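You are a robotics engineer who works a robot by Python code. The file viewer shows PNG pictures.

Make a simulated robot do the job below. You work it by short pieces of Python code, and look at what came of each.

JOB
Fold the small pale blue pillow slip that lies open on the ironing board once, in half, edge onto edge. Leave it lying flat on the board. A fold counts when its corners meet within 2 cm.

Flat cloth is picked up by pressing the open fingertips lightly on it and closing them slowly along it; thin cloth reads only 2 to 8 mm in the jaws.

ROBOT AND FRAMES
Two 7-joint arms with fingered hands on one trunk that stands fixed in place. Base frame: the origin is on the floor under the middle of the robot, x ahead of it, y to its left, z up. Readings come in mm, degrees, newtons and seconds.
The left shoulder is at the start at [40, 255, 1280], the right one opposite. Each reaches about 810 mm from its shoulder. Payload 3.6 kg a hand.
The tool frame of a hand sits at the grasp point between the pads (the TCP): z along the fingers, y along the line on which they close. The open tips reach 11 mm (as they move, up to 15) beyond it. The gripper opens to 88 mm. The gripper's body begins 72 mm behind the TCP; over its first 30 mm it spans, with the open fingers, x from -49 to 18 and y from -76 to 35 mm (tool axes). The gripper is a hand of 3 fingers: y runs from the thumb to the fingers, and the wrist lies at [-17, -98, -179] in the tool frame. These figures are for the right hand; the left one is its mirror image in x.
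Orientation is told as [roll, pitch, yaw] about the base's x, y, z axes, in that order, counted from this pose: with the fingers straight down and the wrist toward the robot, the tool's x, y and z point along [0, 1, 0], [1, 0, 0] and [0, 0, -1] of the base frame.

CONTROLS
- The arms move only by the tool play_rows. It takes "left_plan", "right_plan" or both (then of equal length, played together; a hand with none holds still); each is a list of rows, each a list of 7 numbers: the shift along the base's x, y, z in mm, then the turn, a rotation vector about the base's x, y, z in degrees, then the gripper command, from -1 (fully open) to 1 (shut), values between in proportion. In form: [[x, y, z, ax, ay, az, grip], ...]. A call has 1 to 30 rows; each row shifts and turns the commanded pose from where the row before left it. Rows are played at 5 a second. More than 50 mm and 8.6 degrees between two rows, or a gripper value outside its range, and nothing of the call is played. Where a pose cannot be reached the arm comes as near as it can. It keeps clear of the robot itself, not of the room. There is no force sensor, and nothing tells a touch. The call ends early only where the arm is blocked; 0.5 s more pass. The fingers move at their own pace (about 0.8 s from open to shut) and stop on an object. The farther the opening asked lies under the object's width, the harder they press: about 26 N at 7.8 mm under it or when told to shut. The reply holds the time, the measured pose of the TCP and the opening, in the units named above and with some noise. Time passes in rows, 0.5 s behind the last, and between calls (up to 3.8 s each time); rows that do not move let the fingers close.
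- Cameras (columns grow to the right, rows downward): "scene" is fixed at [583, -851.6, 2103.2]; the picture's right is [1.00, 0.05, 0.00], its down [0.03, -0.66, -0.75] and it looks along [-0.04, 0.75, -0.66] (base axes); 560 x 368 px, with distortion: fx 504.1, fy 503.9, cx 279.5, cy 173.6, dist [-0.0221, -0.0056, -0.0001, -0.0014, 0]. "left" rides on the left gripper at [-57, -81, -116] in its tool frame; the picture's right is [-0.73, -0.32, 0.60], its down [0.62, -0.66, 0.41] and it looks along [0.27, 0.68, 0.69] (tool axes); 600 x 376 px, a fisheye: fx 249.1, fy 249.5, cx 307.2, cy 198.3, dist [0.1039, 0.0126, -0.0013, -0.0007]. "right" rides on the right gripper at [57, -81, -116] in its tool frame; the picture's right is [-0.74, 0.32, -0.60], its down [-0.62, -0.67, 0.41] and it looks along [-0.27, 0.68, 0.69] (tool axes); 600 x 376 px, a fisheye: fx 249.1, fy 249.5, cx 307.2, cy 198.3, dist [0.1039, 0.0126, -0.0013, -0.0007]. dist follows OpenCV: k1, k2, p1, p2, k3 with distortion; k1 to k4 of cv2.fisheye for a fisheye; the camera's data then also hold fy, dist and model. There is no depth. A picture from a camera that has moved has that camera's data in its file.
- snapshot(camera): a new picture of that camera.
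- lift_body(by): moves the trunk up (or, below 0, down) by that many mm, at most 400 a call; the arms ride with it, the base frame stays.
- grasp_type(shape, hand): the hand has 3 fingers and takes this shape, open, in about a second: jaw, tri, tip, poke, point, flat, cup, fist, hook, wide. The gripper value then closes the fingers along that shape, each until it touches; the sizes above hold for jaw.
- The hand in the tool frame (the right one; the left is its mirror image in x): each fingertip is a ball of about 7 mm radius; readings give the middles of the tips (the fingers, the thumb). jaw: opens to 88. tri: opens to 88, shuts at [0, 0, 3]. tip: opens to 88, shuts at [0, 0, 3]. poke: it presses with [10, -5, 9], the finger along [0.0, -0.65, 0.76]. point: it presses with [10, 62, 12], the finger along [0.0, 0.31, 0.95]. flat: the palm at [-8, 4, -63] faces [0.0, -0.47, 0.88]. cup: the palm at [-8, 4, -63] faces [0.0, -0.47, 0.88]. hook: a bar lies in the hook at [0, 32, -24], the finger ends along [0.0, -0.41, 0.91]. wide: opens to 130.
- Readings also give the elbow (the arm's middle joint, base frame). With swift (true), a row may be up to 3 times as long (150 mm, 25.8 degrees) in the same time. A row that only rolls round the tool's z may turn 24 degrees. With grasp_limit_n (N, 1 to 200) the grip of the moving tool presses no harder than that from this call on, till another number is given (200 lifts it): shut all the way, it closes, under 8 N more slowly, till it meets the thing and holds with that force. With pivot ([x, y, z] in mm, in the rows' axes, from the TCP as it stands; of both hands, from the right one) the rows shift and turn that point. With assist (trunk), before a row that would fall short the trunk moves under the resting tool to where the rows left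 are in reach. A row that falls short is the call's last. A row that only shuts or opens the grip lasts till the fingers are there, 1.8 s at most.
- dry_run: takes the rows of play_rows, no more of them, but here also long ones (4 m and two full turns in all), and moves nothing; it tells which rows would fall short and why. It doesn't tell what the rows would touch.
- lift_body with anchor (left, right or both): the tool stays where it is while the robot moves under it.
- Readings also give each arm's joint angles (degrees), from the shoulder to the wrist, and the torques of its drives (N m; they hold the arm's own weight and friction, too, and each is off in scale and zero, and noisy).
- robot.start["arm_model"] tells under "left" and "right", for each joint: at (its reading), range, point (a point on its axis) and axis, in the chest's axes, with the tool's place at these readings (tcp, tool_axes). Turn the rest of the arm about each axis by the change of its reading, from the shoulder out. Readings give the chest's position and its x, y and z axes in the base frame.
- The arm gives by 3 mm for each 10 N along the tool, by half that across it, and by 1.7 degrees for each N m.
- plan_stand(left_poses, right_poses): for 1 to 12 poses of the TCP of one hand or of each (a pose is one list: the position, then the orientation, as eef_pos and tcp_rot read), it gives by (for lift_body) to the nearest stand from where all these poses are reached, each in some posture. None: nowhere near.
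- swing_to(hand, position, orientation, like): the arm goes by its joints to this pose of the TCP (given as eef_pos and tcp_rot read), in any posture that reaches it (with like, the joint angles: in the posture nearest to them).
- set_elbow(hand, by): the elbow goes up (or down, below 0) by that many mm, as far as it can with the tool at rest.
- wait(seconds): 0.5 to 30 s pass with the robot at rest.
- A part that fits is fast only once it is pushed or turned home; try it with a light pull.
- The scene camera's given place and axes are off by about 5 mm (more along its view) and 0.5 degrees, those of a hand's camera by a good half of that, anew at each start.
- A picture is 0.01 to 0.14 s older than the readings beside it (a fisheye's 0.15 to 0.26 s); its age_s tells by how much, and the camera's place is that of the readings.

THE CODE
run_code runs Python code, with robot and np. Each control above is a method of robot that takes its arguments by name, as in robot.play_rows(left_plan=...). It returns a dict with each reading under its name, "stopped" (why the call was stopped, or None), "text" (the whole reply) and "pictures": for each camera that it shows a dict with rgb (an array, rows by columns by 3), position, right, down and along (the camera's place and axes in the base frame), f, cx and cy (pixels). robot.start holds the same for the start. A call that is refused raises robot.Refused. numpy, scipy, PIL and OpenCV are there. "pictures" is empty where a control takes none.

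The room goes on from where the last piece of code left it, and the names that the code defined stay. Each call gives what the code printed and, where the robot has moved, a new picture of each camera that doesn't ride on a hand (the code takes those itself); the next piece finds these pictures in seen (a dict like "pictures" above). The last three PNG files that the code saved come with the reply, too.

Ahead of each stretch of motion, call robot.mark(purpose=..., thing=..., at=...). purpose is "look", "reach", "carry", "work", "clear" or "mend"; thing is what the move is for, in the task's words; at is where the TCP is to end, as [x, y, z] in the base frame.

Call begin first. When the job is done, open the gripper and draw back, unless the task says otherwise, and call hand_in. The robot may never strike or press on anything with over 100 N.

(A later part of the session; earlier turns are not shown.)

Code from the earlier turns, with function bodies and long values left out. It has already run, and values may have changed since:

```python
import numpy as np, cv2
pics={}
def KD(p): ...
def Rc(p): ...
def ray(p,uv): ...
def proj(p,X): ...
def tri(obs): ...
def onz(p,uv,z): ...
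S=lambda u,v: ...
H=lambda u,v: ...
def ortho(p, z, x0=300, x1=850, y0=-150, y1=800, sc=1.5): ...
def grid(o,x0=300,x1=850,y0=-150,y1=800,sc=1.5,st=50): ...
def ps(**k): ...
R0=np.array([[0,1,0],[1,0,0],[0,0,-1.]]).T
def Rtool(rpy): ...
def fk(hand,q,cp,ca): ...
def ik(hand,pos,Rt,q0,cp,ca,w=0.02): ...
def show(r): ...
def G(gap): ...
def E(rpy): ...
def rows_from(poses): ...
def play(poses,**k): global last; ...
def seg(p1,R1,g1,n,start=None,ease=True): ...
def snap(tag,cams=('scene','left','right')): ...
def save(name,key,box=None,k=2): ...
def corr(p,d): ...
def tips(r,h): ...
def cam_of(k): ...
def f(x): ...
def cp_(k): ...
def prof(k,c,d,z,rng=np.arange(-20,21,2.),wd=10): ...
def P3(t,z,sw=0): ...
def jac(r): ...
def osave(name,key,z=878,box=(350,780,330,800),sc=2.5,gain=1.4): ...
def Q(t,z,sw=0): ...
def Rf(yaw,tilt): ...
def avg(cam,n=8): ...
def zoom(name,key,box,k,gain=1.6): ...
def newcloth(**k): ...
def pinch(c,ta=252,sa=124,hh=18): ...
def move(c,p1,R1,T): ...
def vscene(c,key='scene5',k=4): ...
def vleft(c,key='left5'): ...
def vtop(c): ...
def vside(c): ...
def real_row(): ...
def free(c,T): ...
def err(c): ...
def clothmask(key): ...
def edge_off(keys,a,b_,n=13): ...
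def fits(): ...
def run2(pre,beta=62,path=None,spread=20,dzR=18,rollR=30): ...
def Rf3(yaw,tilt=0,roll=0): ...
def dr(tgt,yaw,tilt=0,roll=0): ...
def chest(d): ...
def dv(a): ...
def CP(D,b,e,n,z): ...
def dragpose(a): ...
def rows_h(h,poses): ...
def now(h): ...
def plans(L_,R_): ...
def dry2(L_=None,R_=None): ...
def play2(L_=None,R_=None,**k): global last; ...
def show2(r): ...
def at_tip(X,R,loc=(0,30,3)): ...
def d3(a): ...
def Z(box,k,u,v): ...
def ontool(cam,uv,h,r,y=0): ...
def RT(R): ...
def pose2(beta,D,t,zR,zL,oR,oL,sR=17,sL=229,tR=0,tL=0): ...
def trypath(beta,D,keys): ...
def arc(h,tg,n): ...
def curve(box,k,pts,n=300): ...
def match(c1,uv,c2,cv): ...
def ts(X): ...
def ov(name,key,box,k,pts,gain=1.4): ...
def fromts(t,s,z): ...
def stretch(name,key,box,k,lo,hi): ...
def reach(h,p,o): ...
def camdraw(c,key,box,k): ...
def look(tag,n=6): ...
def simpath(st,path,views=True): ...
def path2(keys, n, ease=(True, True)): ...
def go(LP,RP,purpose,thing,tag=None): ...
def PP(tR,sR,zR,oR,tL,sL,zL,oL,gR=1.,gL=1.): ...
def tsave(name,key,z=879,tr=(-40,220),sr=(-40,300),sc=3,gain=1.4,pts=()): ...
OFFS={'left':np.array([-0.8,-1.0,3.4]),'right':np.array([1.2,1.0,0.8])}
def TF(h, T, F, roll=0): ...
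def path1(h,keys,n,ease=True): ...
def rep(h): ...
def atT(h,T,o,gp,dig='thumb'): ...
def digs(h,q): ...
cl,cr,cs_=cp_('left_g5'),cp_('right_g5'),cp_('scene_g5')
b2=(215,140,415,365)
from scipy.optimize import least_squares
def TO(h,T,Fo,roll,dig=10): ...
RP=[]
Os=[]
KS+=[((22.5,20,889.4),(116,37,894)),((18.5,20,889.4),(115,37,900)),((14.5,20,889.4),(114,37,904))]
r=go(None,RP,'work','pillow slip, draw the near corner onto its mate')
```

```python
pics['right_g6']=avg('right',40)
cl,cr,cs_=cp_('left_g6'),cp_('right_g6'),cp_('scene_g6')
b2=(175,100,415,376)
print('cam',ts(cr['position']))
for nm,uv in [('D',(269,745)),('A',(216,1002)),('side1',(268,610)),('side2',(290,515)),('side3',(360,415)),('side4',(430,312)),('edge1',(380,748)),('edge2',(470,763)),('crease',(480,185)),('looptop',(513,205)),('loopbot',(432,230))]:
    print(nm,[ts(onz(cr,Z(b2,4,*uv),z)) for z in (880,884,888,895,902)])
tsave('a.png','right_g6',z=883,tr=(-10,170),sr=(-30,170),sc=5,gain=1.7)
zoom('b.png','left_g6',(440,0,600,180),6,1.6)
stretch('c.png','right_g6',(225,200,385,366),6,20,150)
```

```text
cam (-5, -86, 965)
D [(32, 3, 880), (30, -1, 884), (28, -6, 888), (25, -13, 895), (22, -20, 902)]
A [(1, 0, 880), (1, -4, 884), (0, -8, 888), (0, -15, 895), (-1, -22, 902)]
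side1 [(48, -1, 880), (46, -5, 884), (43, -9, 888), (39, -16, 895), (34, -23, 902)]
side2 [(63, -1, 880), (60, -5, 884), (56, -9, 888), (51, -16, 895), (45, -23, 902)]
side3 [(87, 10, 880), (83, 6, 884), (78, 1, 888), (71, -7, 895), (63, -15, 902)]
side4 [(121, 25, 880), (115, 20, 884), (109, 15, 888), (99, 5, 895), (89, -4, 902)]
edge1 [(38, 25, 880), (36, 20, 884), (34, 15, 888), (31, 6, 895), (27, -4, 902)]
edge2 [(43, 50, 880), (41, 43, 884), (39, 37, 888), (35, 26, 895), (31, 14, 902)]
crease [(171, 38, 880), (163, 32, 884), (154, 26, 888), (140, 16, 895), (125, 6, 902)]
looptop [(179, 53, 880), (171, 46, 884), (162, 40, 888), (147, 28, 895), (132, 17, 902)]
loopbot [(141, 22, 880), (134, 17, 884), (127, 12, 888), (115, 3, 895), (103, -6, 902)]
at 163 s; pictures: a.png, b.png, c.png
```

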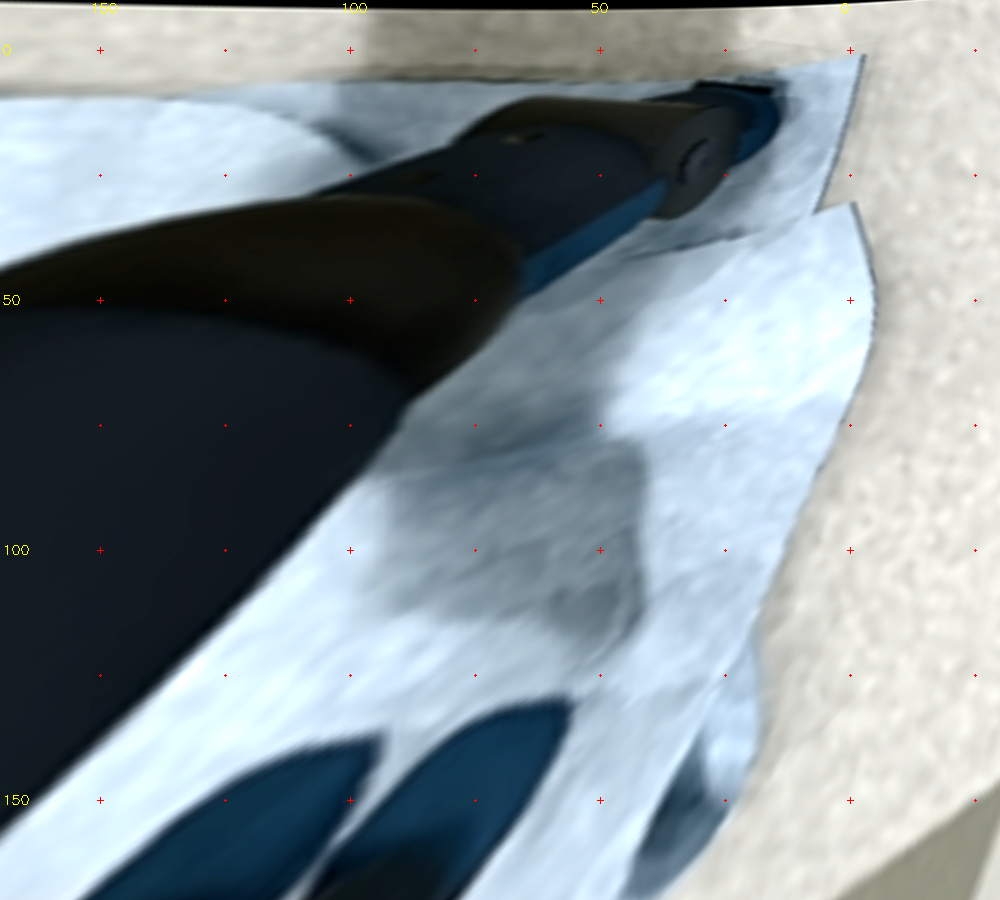

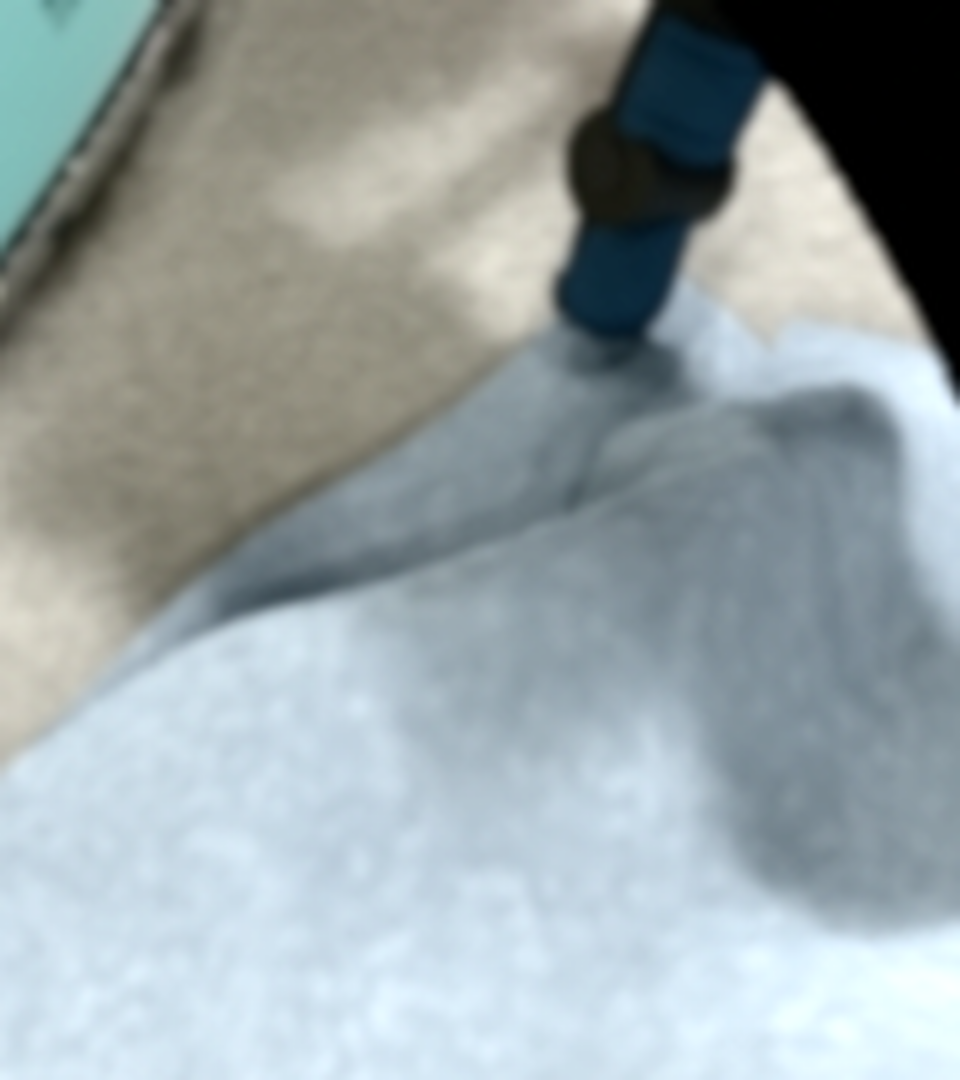

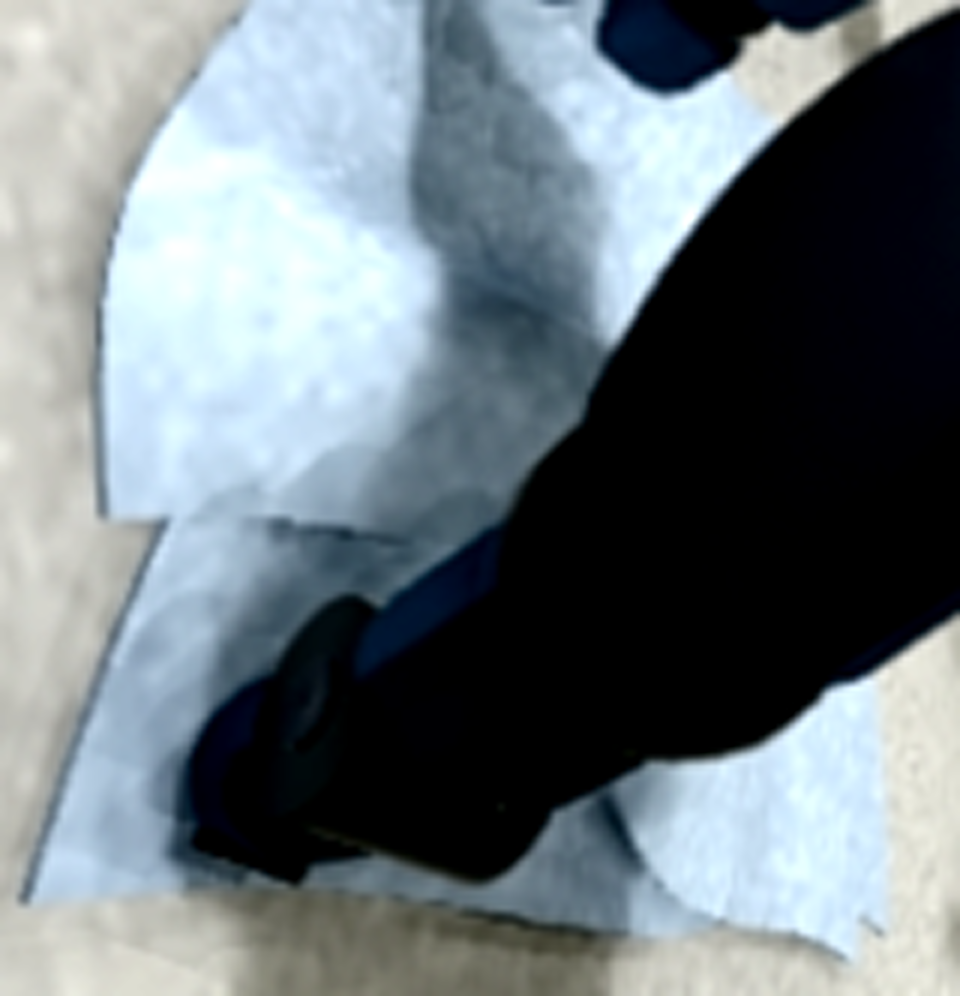

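```python
OFFS['right']=np.array([1.8,1.0,-0.5])
K=[atT('right',(18,22,902),(128,-14,-23),72),atT('right',(42,27,909),(125,-20,-23),52),atT('right',(60,29,903),(123,-24,-23),44),atT('right',(62,29,887.8),(123,-24,-23),44)]
RP=path1('right',K,9)
RP=[(p,R_,(g if i<5 else K[-1][2])) for i,(p,R_,g) in enumerate(RP)]
RP+=[atT('right',(62-d,29,887.5),(123,-24,-23),44) for d in (3,8,14,20,26,30)]
print([round((1-q[2])*44) for q in RP]);print([digs('right',q)[0] for q in RP])
r=go(None,RP,'work','pillow slip, draw the near corner onto its mate')
if r:
    rep('right');look('_g7',4);look('_g7',24)
    stretch('b.png','right_g7',(175,100,415,376),4,25,190);tsave('a.png','left_g7',z=882,tr=(-30,190),gain=1.5);tsave('c.png','scene_g7',z=882,tr=(-30,190),gain=1.5)
```

```text
[82, 77, 70, 61, 53, 44, 44, 44, 44, 44, 44, 44, 44, 44, 44]
[(14, 21, 893), (16, 22, 899), (19, 22, 903), (28, 24, 907), (40, 27, 909), (52, 29, 908), (59, 29, 904), (61, 29, 897), (62, 29, 888), (59, 29, 888), (54, 29, 888), (48, 29, 888), (42, 29, 888), (36, 29, 888), (32, 29, 888)]
t 168.2 stopped None chest [71.9, 0.3, 1105.5]
left [618.3, 453.2, 948.4] cmd [621.7 452.8 944.4] [0.0, -1.3, -31.9] gap 87.6 elbow [285.6, 477.2, 998.2]
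   q [64.7, 46.6, -14.6, 71.2, 67.3, -88.6, -30.8] tq [12.51, 5.57, 3.29, 3.03, 0.25, 0.32, 0.06]
right [503.5, 255.3, 905.2] cmd [503.5 254.5 902.3] [-23.1, -24.4, 123.4] gap 43.1 elbow [371.0, -142.7, 1034.0]
   q [85.5, -15.5, -79.6, 45.3, 126.2, -49.0, -89.6] tq [16.83, -0.1, 3.29, -0.25, -0.3, -0.02, -0.09]
right [(88.6, 40.4, 910.5), (78.8, 56.0, 917.5), (34.3, 28.5, 890.8)] gap 43.1
at 168 s; pictures: scene, b.png, a.png, c.png
```

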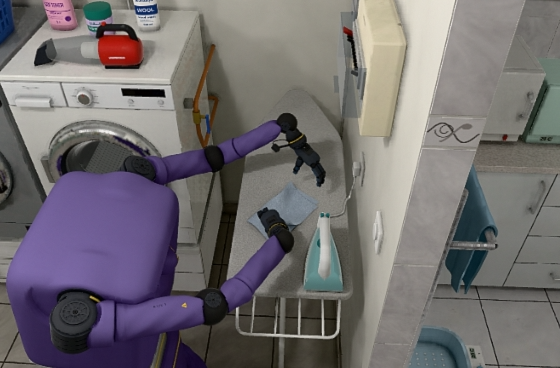

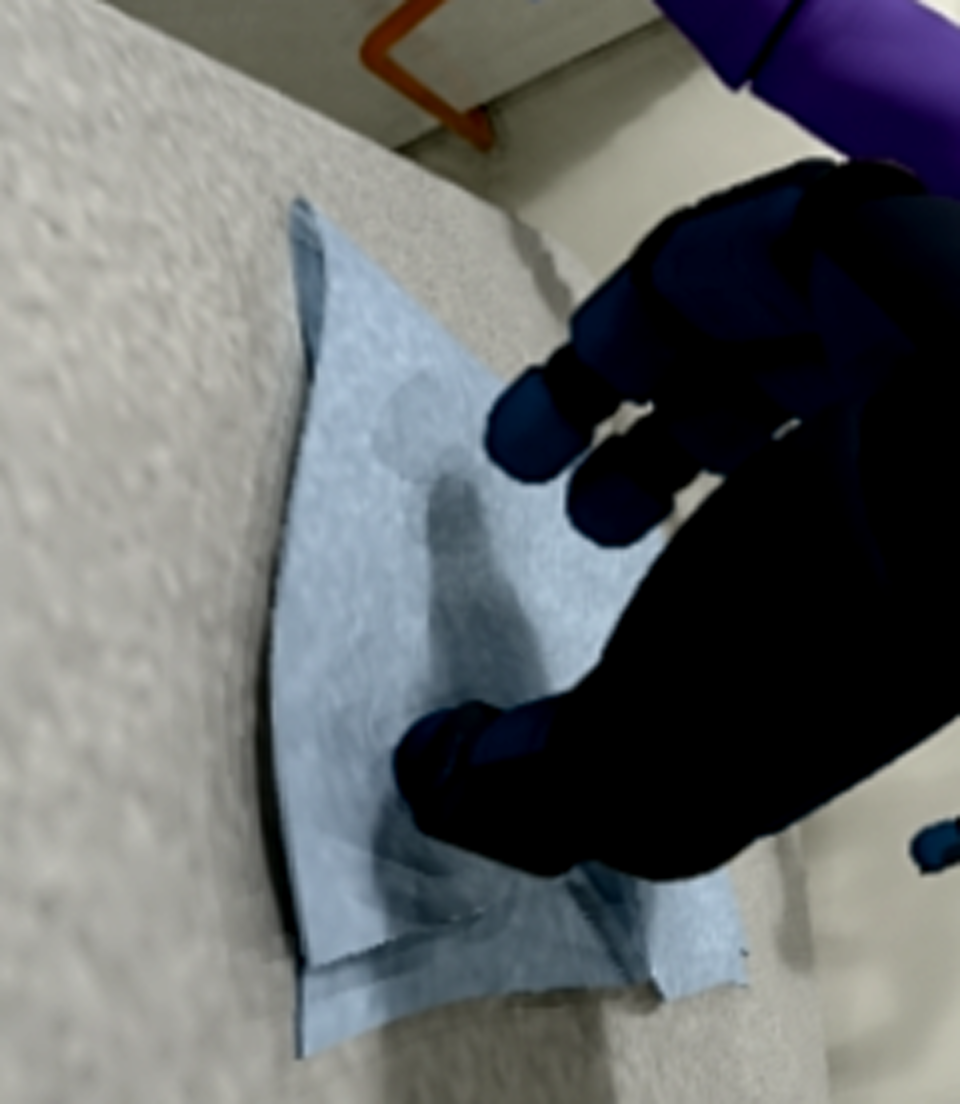

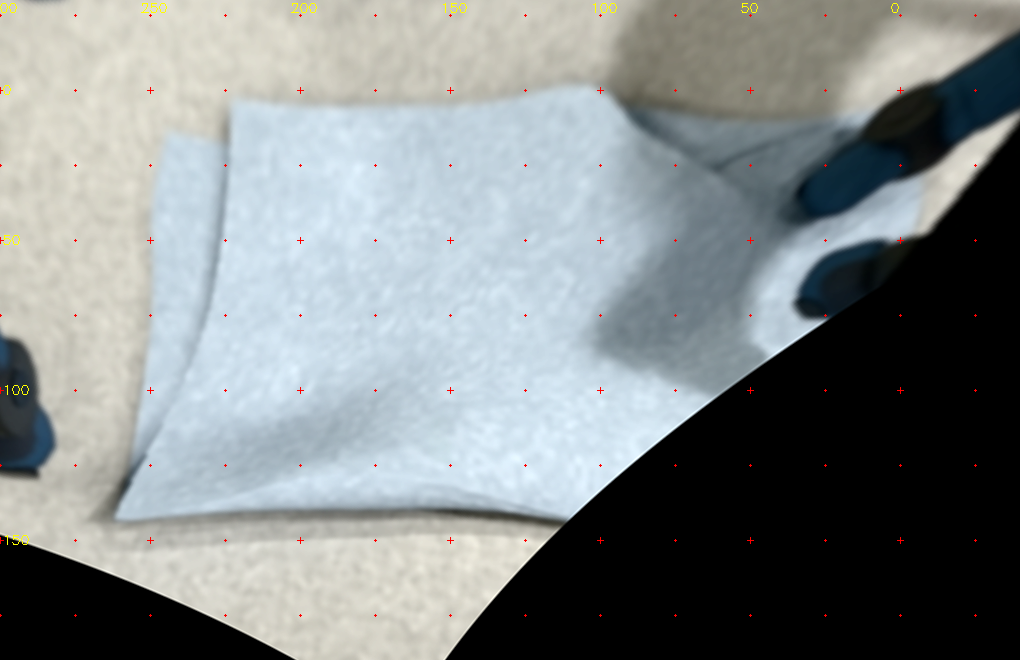

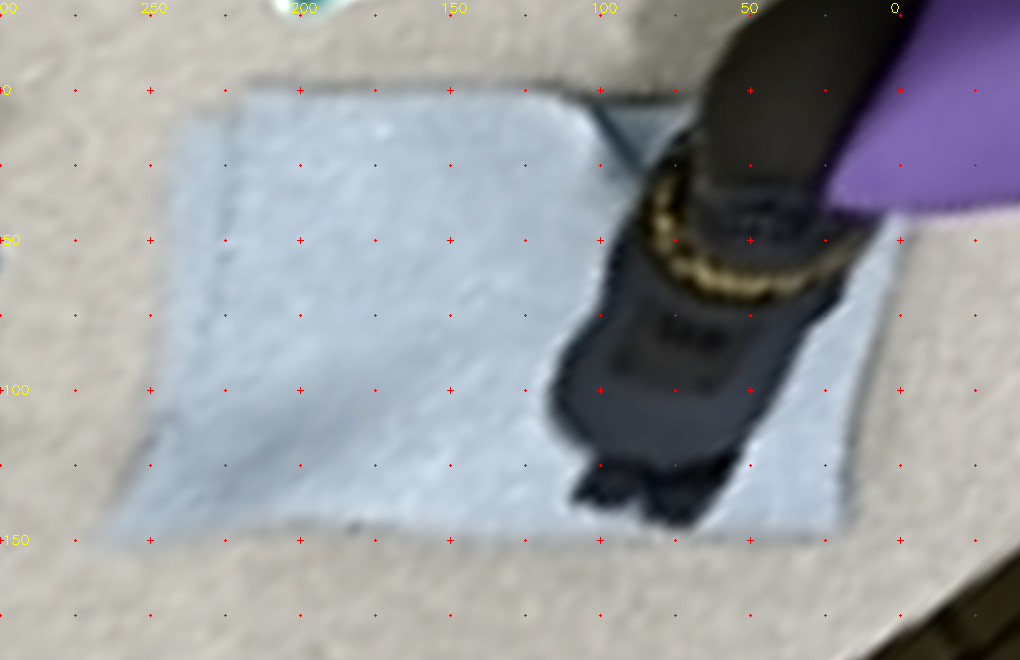

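```python
pics['right_g7']=avg('right',40)
cl,cr,cs_=cp_('left_g7'),cp_('right_g7'),cp_('scene_g7')
b2=(175,100,415,376)
print('cam',ts(cr['position']))
for nm,uv in [('D',(305,968)),('A',(300,1057)),('edge1',(400,940)),('edge2',(485,912)),('side1',(272,700)),('crease',(298,198)),('dart',(660,1000)),('dart2',(650,965))]:
    print(nm,[ts(onz(cr,Z(b2,4,*uv),z)) for z in (880,884,888,895,902)])
zoom('a.png','left_g7',(330,0,600,376),3,1.6)
stretch('b.png','right_g7',(235,290,375,376),8,25,140)
stretch('c.png','left_g7',(470,30,600,170),7,50,170)
```

```text
cam (-6, -92, 946)
D [(8, 5, 880), (7, 0, 884), (6, -6, 888), (5, -17, 895), (3, -27, 902)]
A [(-1, 2, 880), (-2, -3, 884), (-2, -9, 888), (-2, -19, 895), (-3, -29, 902)]
edge1 [(12, 27, 880), (11, 20, 884), (10, 13, 888), (8, 0, 895), (6, -12, 902)]
edge2 [(17, 55, 880), (15, 46, 884), (14, 37, 888), (12, 22, 895), (9, 6, 902)]
side1 [(40, 5, 880), (37, -1, 884), (34, -7, 888), (29, -17, 895), (24, -27, 902)]
crease [(151, 26, 880), (141, 19, 884), (132, 12, 888), (115, -1, 895), (99, -13, 902)]
dart [(0, 136, 880), (0, 122, 884), (-1, 108, 888), (-1, 84, 895), (-2, 60, 902)]
dart2 [(8, 135, 880), (7, 121, 884), (6, 108, 888), (5, 84, 895), (3, 60, 902)]
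at 168 s; pictures: a.png, b.png, c.png
```

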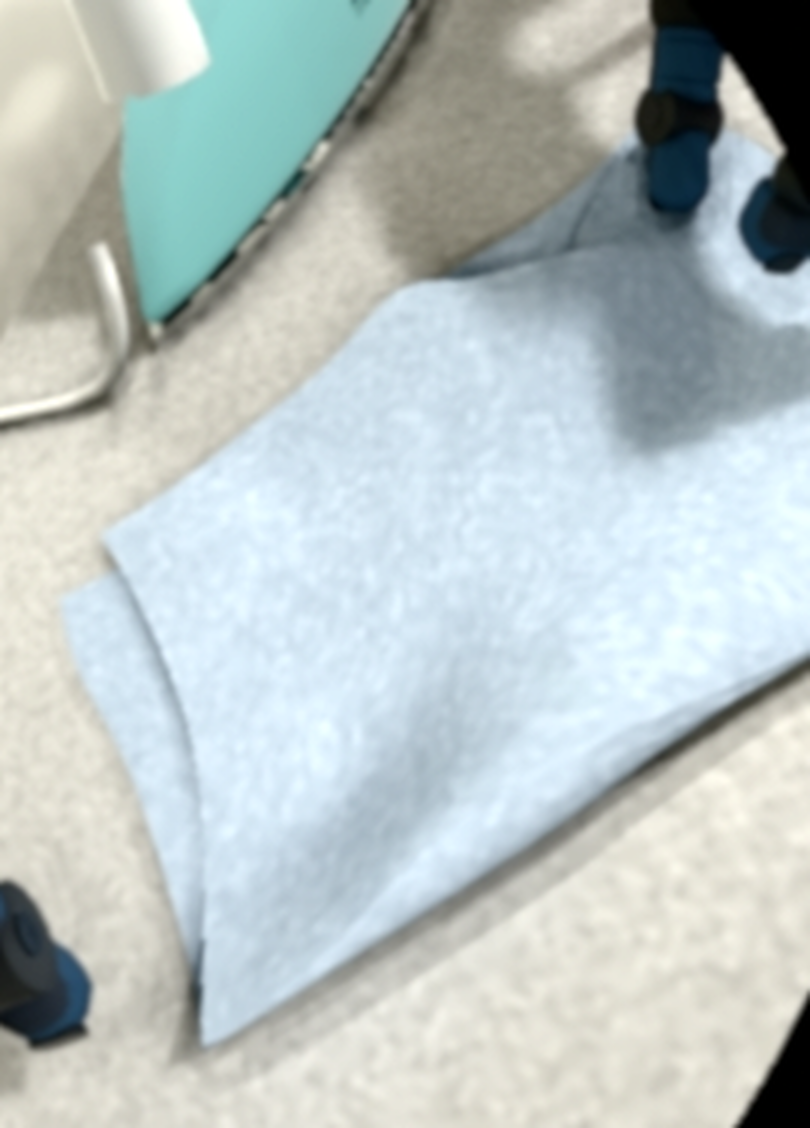

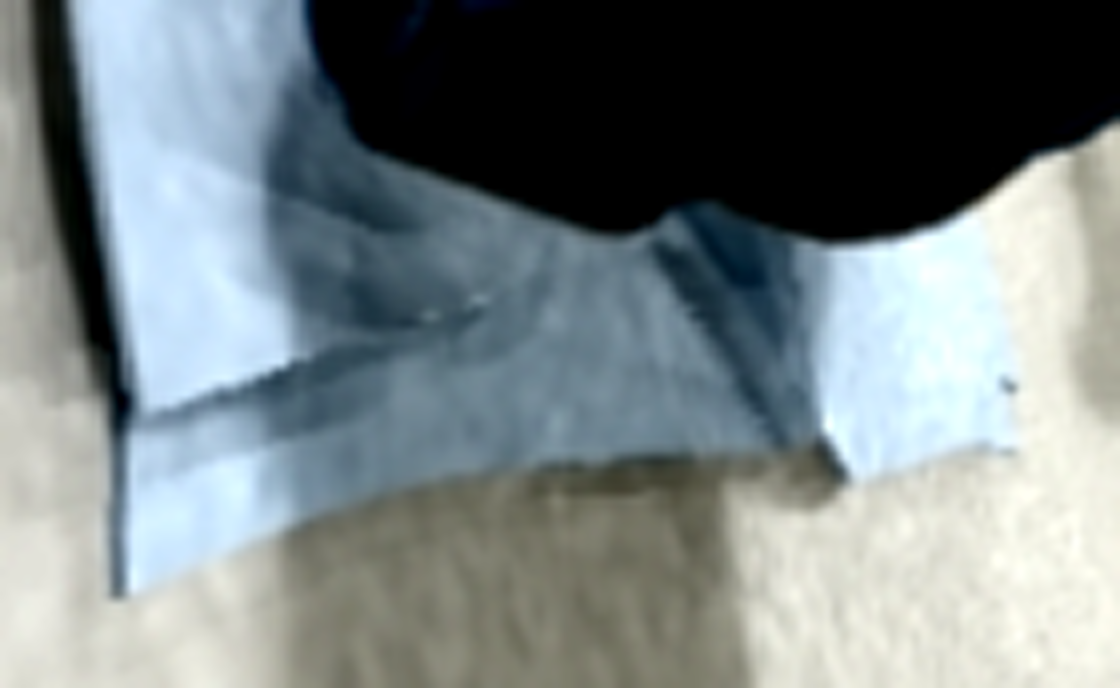

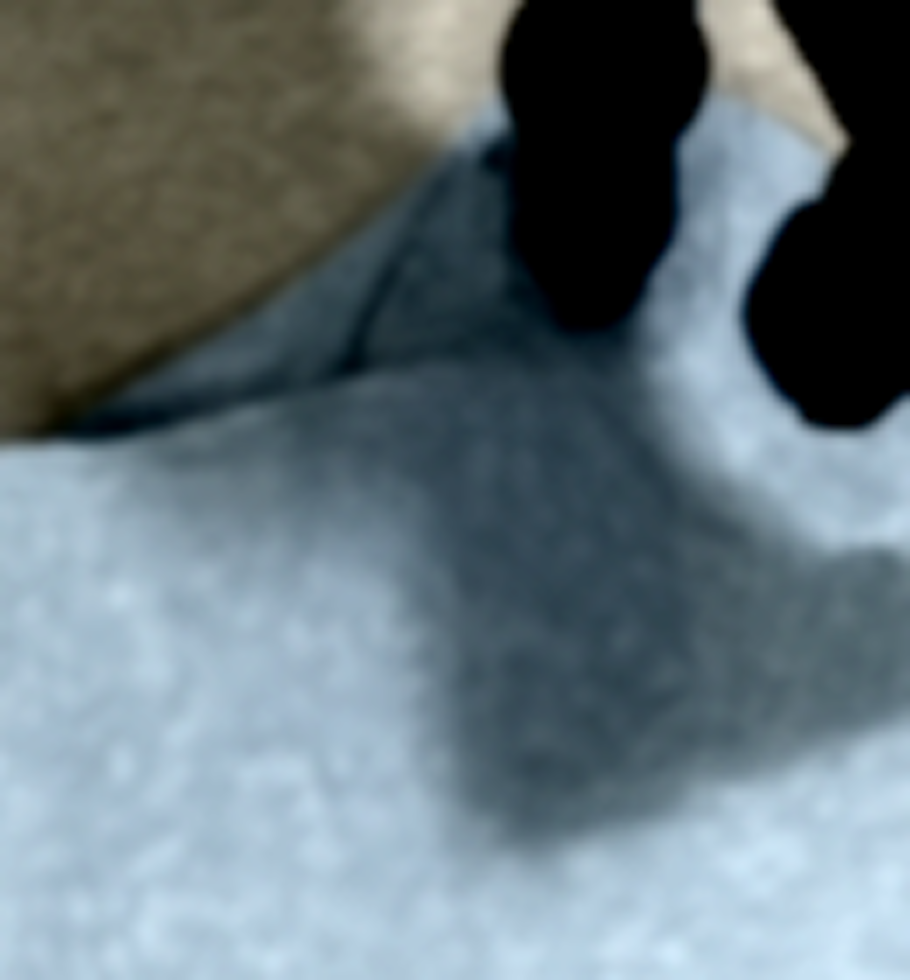

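```python
oL2=(-35,14,0)
K=[atT('left',(25,225,918),(-34,8,0),60,'mid'),atT('left',(24,199,902),oL2,44,'mid'),atT('left',(24,197,888.5),oL2,44,'mid')]
LP=path1('left',K,9)
gs=[78,67,56,44,44,44,44,44,44]
LP=[(p,R_,G(g)) for (p,R_,_),g in zip(LP,gs)]
LP+=[atT('left',(24+d*0.24,197+d,888.5),oL2,44,'mid') for d in (2.5,7,12,17,22,25.5)]
print([digs('left',q)[1] for q in LP]);print(digs('left',LP[-1]))
r=go(LP,None,'work','pillow slip, draw the far corner onto its mate')
if r:
    rep('left');rep('right');look('_g8',4);look('_g8',24)
    stretch('b.png','right_g8',(235,270,400,376),7,25,160);tsave('a.png','left_g8',z=882,tr=(-30,190),gain=1.5);tsave('c.png','scene_g8',z=882,tr=(-30,190),gain=1.5)
```

```text
[(27, 272, 941), (30, 263, 936), (33, 254, 931), (36, 243, 925), (33, 233, 918), (28, 222, 912), (25, 212, 906), (24, 208, 899), (24, 207, 888), (25, 209, 888), (26, 214, 888), (27, 219, 888), (28, 224, 888), (29, 229, 888), (30, 232, 888)]
[(88, 222, 904), (30, 232, 888), (30, 212, 888)]
t 171.5 stopped None chest [72.0, 1.6, 1104.9]
left [610.8, 407.2, 899.7] cmd [610.8 408.6 895.6] [0.0, 13.6, -35.1] gap 43.5 elbow [303.8, 453.2, 992.5]
   q [66.8, 41.3, -24.7, 71.0, 60.5, -95.2, -26.7] tq [12.71, 4.84, 3.24, 2.47, -0.51, 0.19, -0.04]
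right [504.4, 255.1, 904.8] cmd [503.5 254.5 902.3] [-23.1, -24.3, 123.4] gap 44.2 elbow [372.6, -143.2, 1035.4]
   q [85.7, -15.5, -79.6, 45.2, 126.1, -49.0, -89.6] tq [15.68, -0.84, 2.2, 0.97, -0.19, -0.05, 0.07]
left [(29.4, 213.4, 890.2), (29.5, 232.4, 890.3), (86.5, 223.3, 905.4)] gap 43.5
right [(87.7, 40.7, 910.1), (77.9, 56.3, 917.0), (32.2, 28.3, 889.8)] gap 44.2
at 172 s; pictures: scene, b.png, a.png, c.png
```

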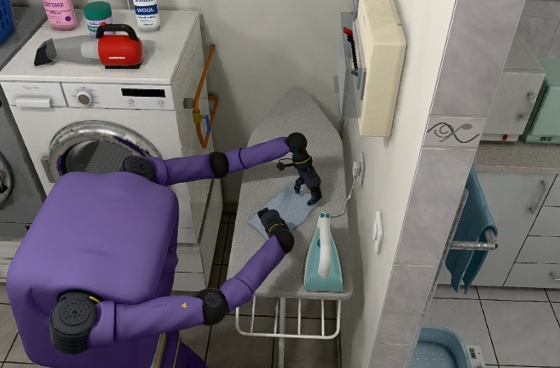

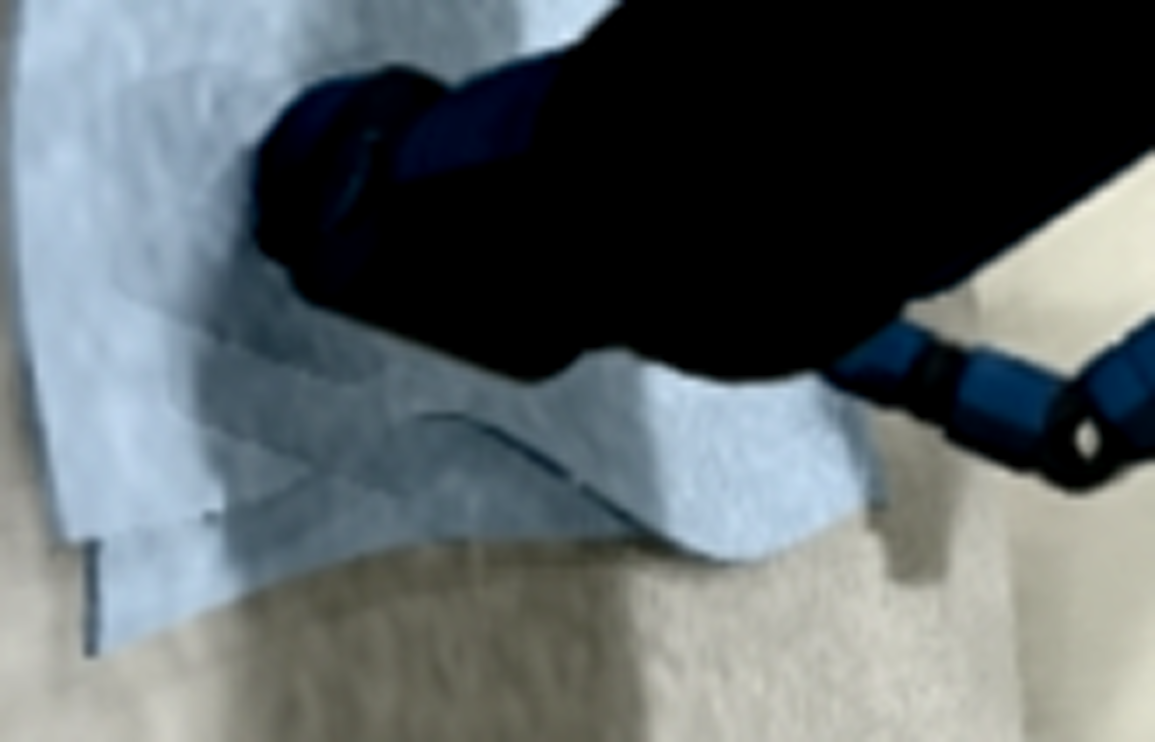

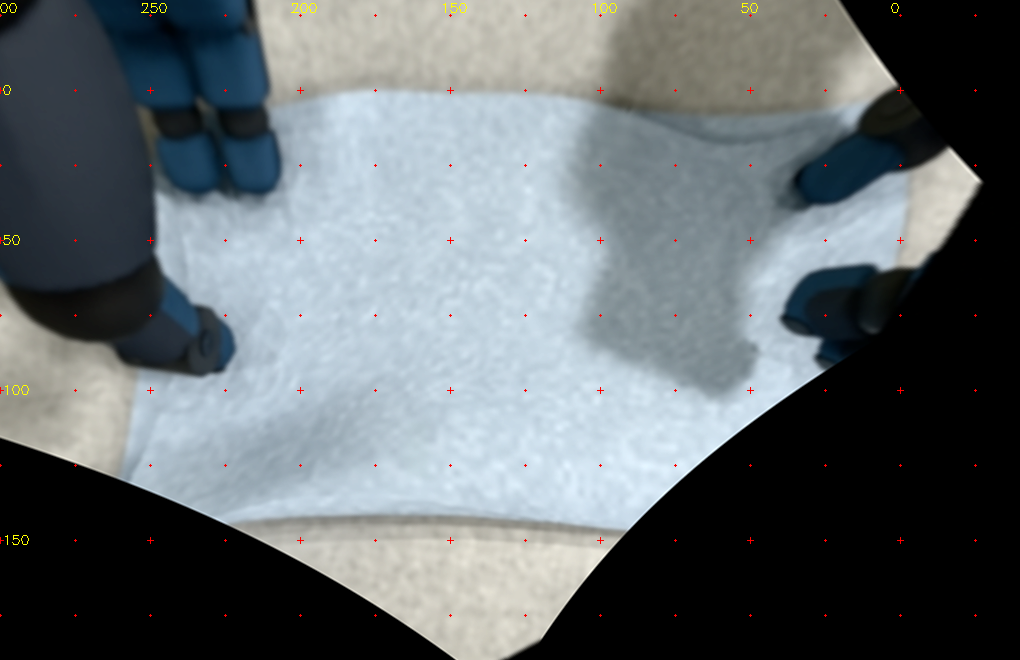

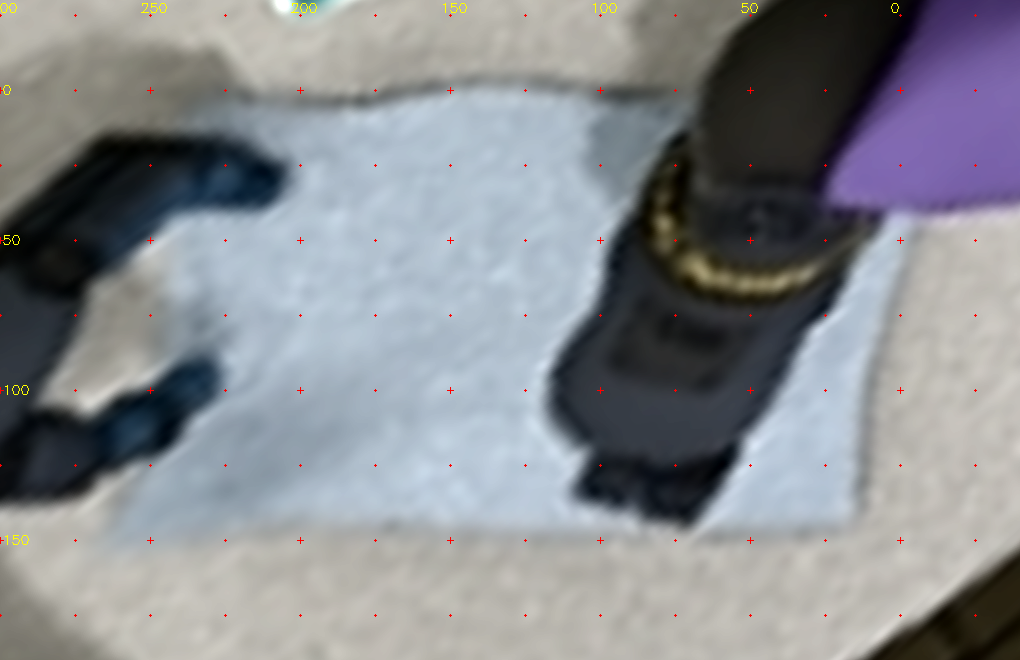

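```python
pL,RL,gL=now('left');pR,RR,gR=now('right')
K=[((pL+[0,0,14],RL,gL),(pR+[0,0,14],RR,gR)),((pL+[0,6,40],Rf3(-35,10,0),G(60)),(pR+[-3,-8,40],Rf3(121,-22,-22),G(60))),((fromts(62,262,985),Rf3(-33,0,0),-1.),(fromts(55,5,985),Rf3(112,-12,-15),-1.))]
LP,RP=path2(K,11)
LP=[(p,R_,gL if i<3 else g) for i,(p,R_,g) in enumerate(LP)];RP=[(p,R_,gR if i<3 else g) for i,(p,R_,g) in enumerate(RP)]
print([digs('left',q)[1] for q in LP]);print([digs('right',q)[0] for q in RP])
r=go(LP,RP,'clear','folded pillow slip')
if r:
    look('_k1',4);look('_k1',24)
    tsave('b.png','right_k1',z=882,tr=(-30,190),gain=1.5);tsave('a.png','left_k1',z=882,tr=(-30,190),gain=1.5);tsave('c.png','scene_k1',z=882,tr=(-30,190),gain=1.5)
```

```text
[(30, 232, 895), (30, 233, 903), (31, 233, 912), (26, 236, 922), (25, 238, 932), (23, 242, 943), (20, 248, 953), (17, 254, 963), (15, 261, 972), (12, 267, 979), (11, 273, 985)]
[(32, 29, 894), (32, 29, 902), (32, 27, 911), (26, 21, 919), (22, 15, 928), (19, 9, 937), (17, 3, 946), (15, -4, 954), (13, -10, 961), (12, -16, 967), (12, -20, 971)]
t 174.6 stopped None chest [73.1, 1.7, 1105.2]
left [628.9, 441.2, 988.9] cmd [629.5 442.2 985. ] [0.1, -0.2, -33.1] gap 88.0 elbow [303.6, 465.0, 1022.8]
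   q [73.2, 44.1, -17.2, 67.3, 65.4, -93.6, -30.7] tq [13.05, 4.54, 3.27, 3.01, 0.24, 0.31, 0.03]
right [487.7, 227.4, 984.5] cmd [487.8 227.6 985. ] [-14.7, -12.2, 112.3] gap 87.4 elbow [387.3, -173.5, 1130.6]
   q [105.0, -9.8, -89.6, 61.7, 121.6, -46.8, -54.7] tq [17.56, 0.14, 6.53, -0.47, 0.41, 0.4, -0.05]
at 175 s; pictures: scene, b.png, a.png, c.png
```

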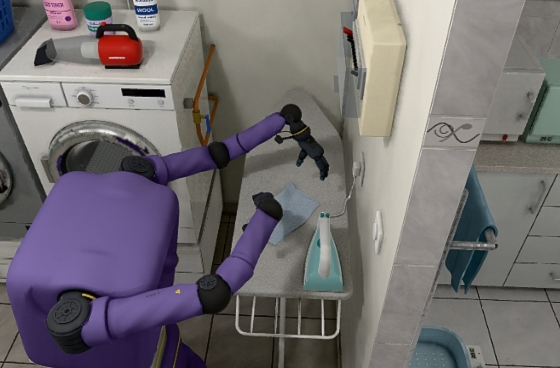

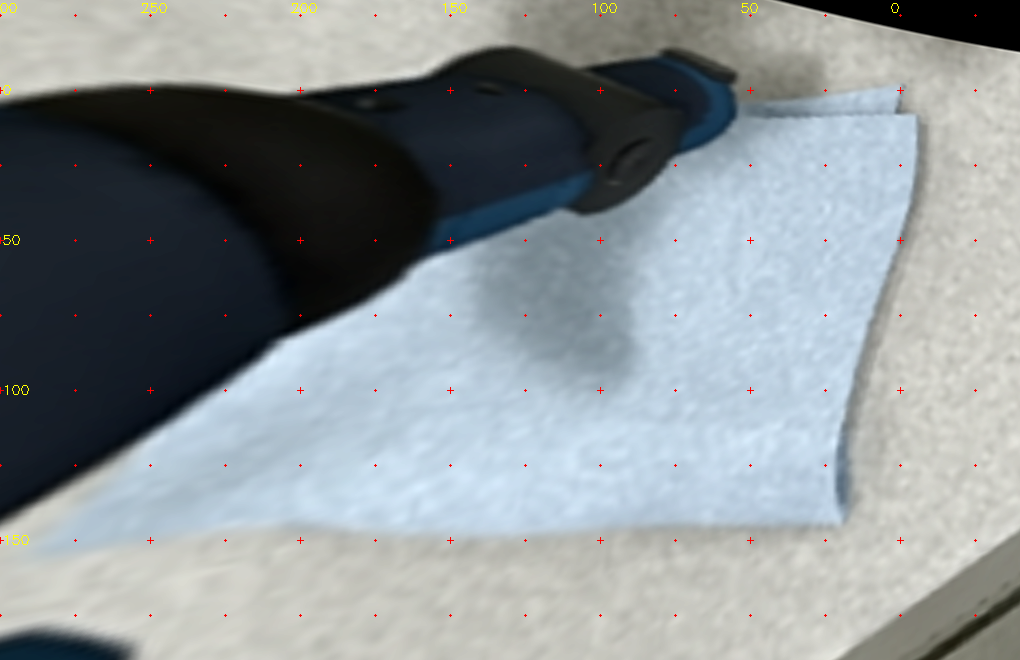

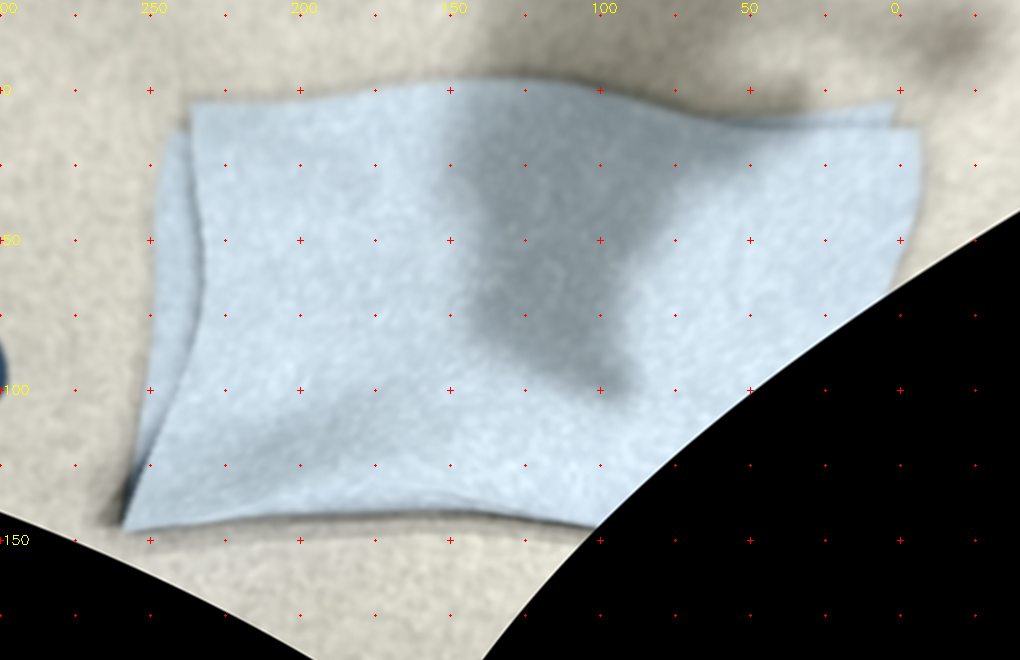

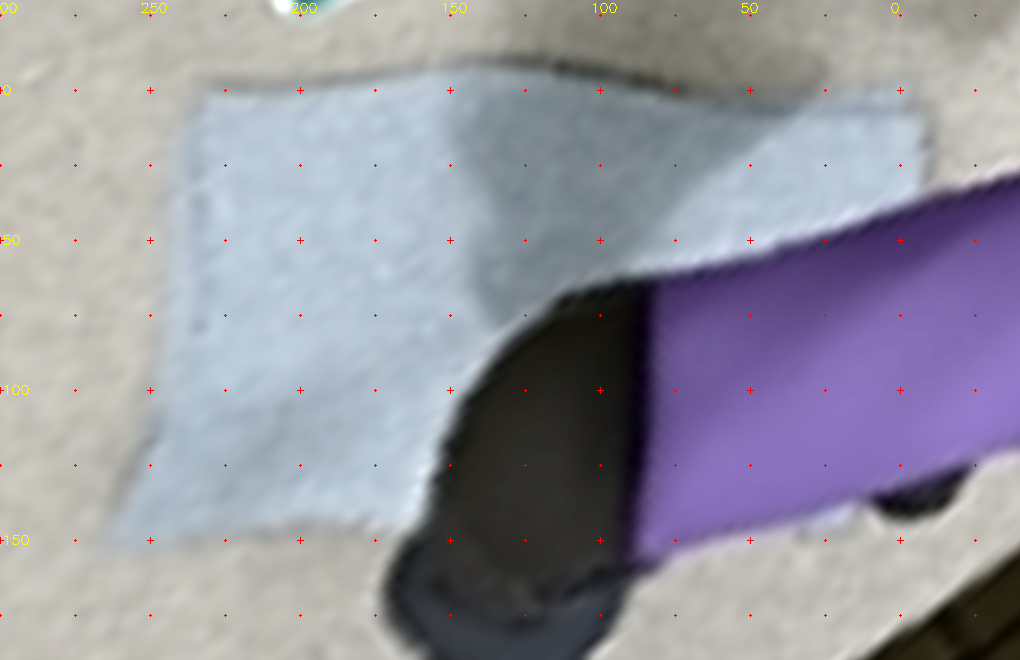

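```python
pics['scene_k1']=avg('scene',50)
cl,cr,cs_=cp_('left_k1'),cp_('right_k1'),cp_('scene_k1')
def fo(c,u,v,z=882): return np.array(proj(c,fromts(v/3-30,300-u/3,z))).ravel()
for nm,l,rr,s in [('A',(897,102),(898,87),(908,85)),('D',(920,129),(917,115),(927,113)),('C',(191,102),None,(205,93)),('B',(169,129),None,(185,120)),('far crease',(122,532),(22,563),(107,550)),('near crease',None,(845,523),None)]:
    ob=[(c,fo(c,*p)) for c,p in ((cl,l),(cr,rr),(cs_,s)) if p]
    if len(ob)>1:
        X,e=tri(ob);print(nm,X.round(1),ts(X),e)
cvR=np.array([fo(cr,u,v) for u,v in zip(np.linspace(22,845,200),np.interp(np.linspace(22,845,200),[22,100,200,290,400,480,620,845],[563,545,527,523,533,537,528,523]))])
for uv in [(200,522),(300,515),(420,510),(520,517),(590,526)]:
    X,e=match(cl,fo(cl,*uv),cr,cvR);print('fold',[ts(x) for x in X],round(e,1))
zoom('a.png','right_k1',(100,130,420,376),4,1.4);zoom('b.png','left_k1',(330,40,600,376),3,1.5);zoom('c.png','scene_k1',(220,140,370,310),6,1.2)
```

```text
A [529.5 191.9 880. ] (0, 0, 880) [2.3 2.4 1.2]
D [517.9 191.7 880.6] (10, -7, 881) [2.6 2.4 1.4]
C [663.2 386.8 878.4] (3, 236, 878) [1.2 1.2]
B [659.9 397.9 878.1] (12, 243, 878) [1.4 1.4]
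far crease [556.7 484.3 896.3] (146, 255, 896) [1.5 2.  2.6]
fold [(144, 233, 887)] 0
fold [(141, 200, 887)] 0
fold [(140, 162, 892)] 0
fold [(142, 130, 891)] 0
fold [(145, 105, 885)] 0
at 175 s; pictures: a.png, b.png, c.png
```

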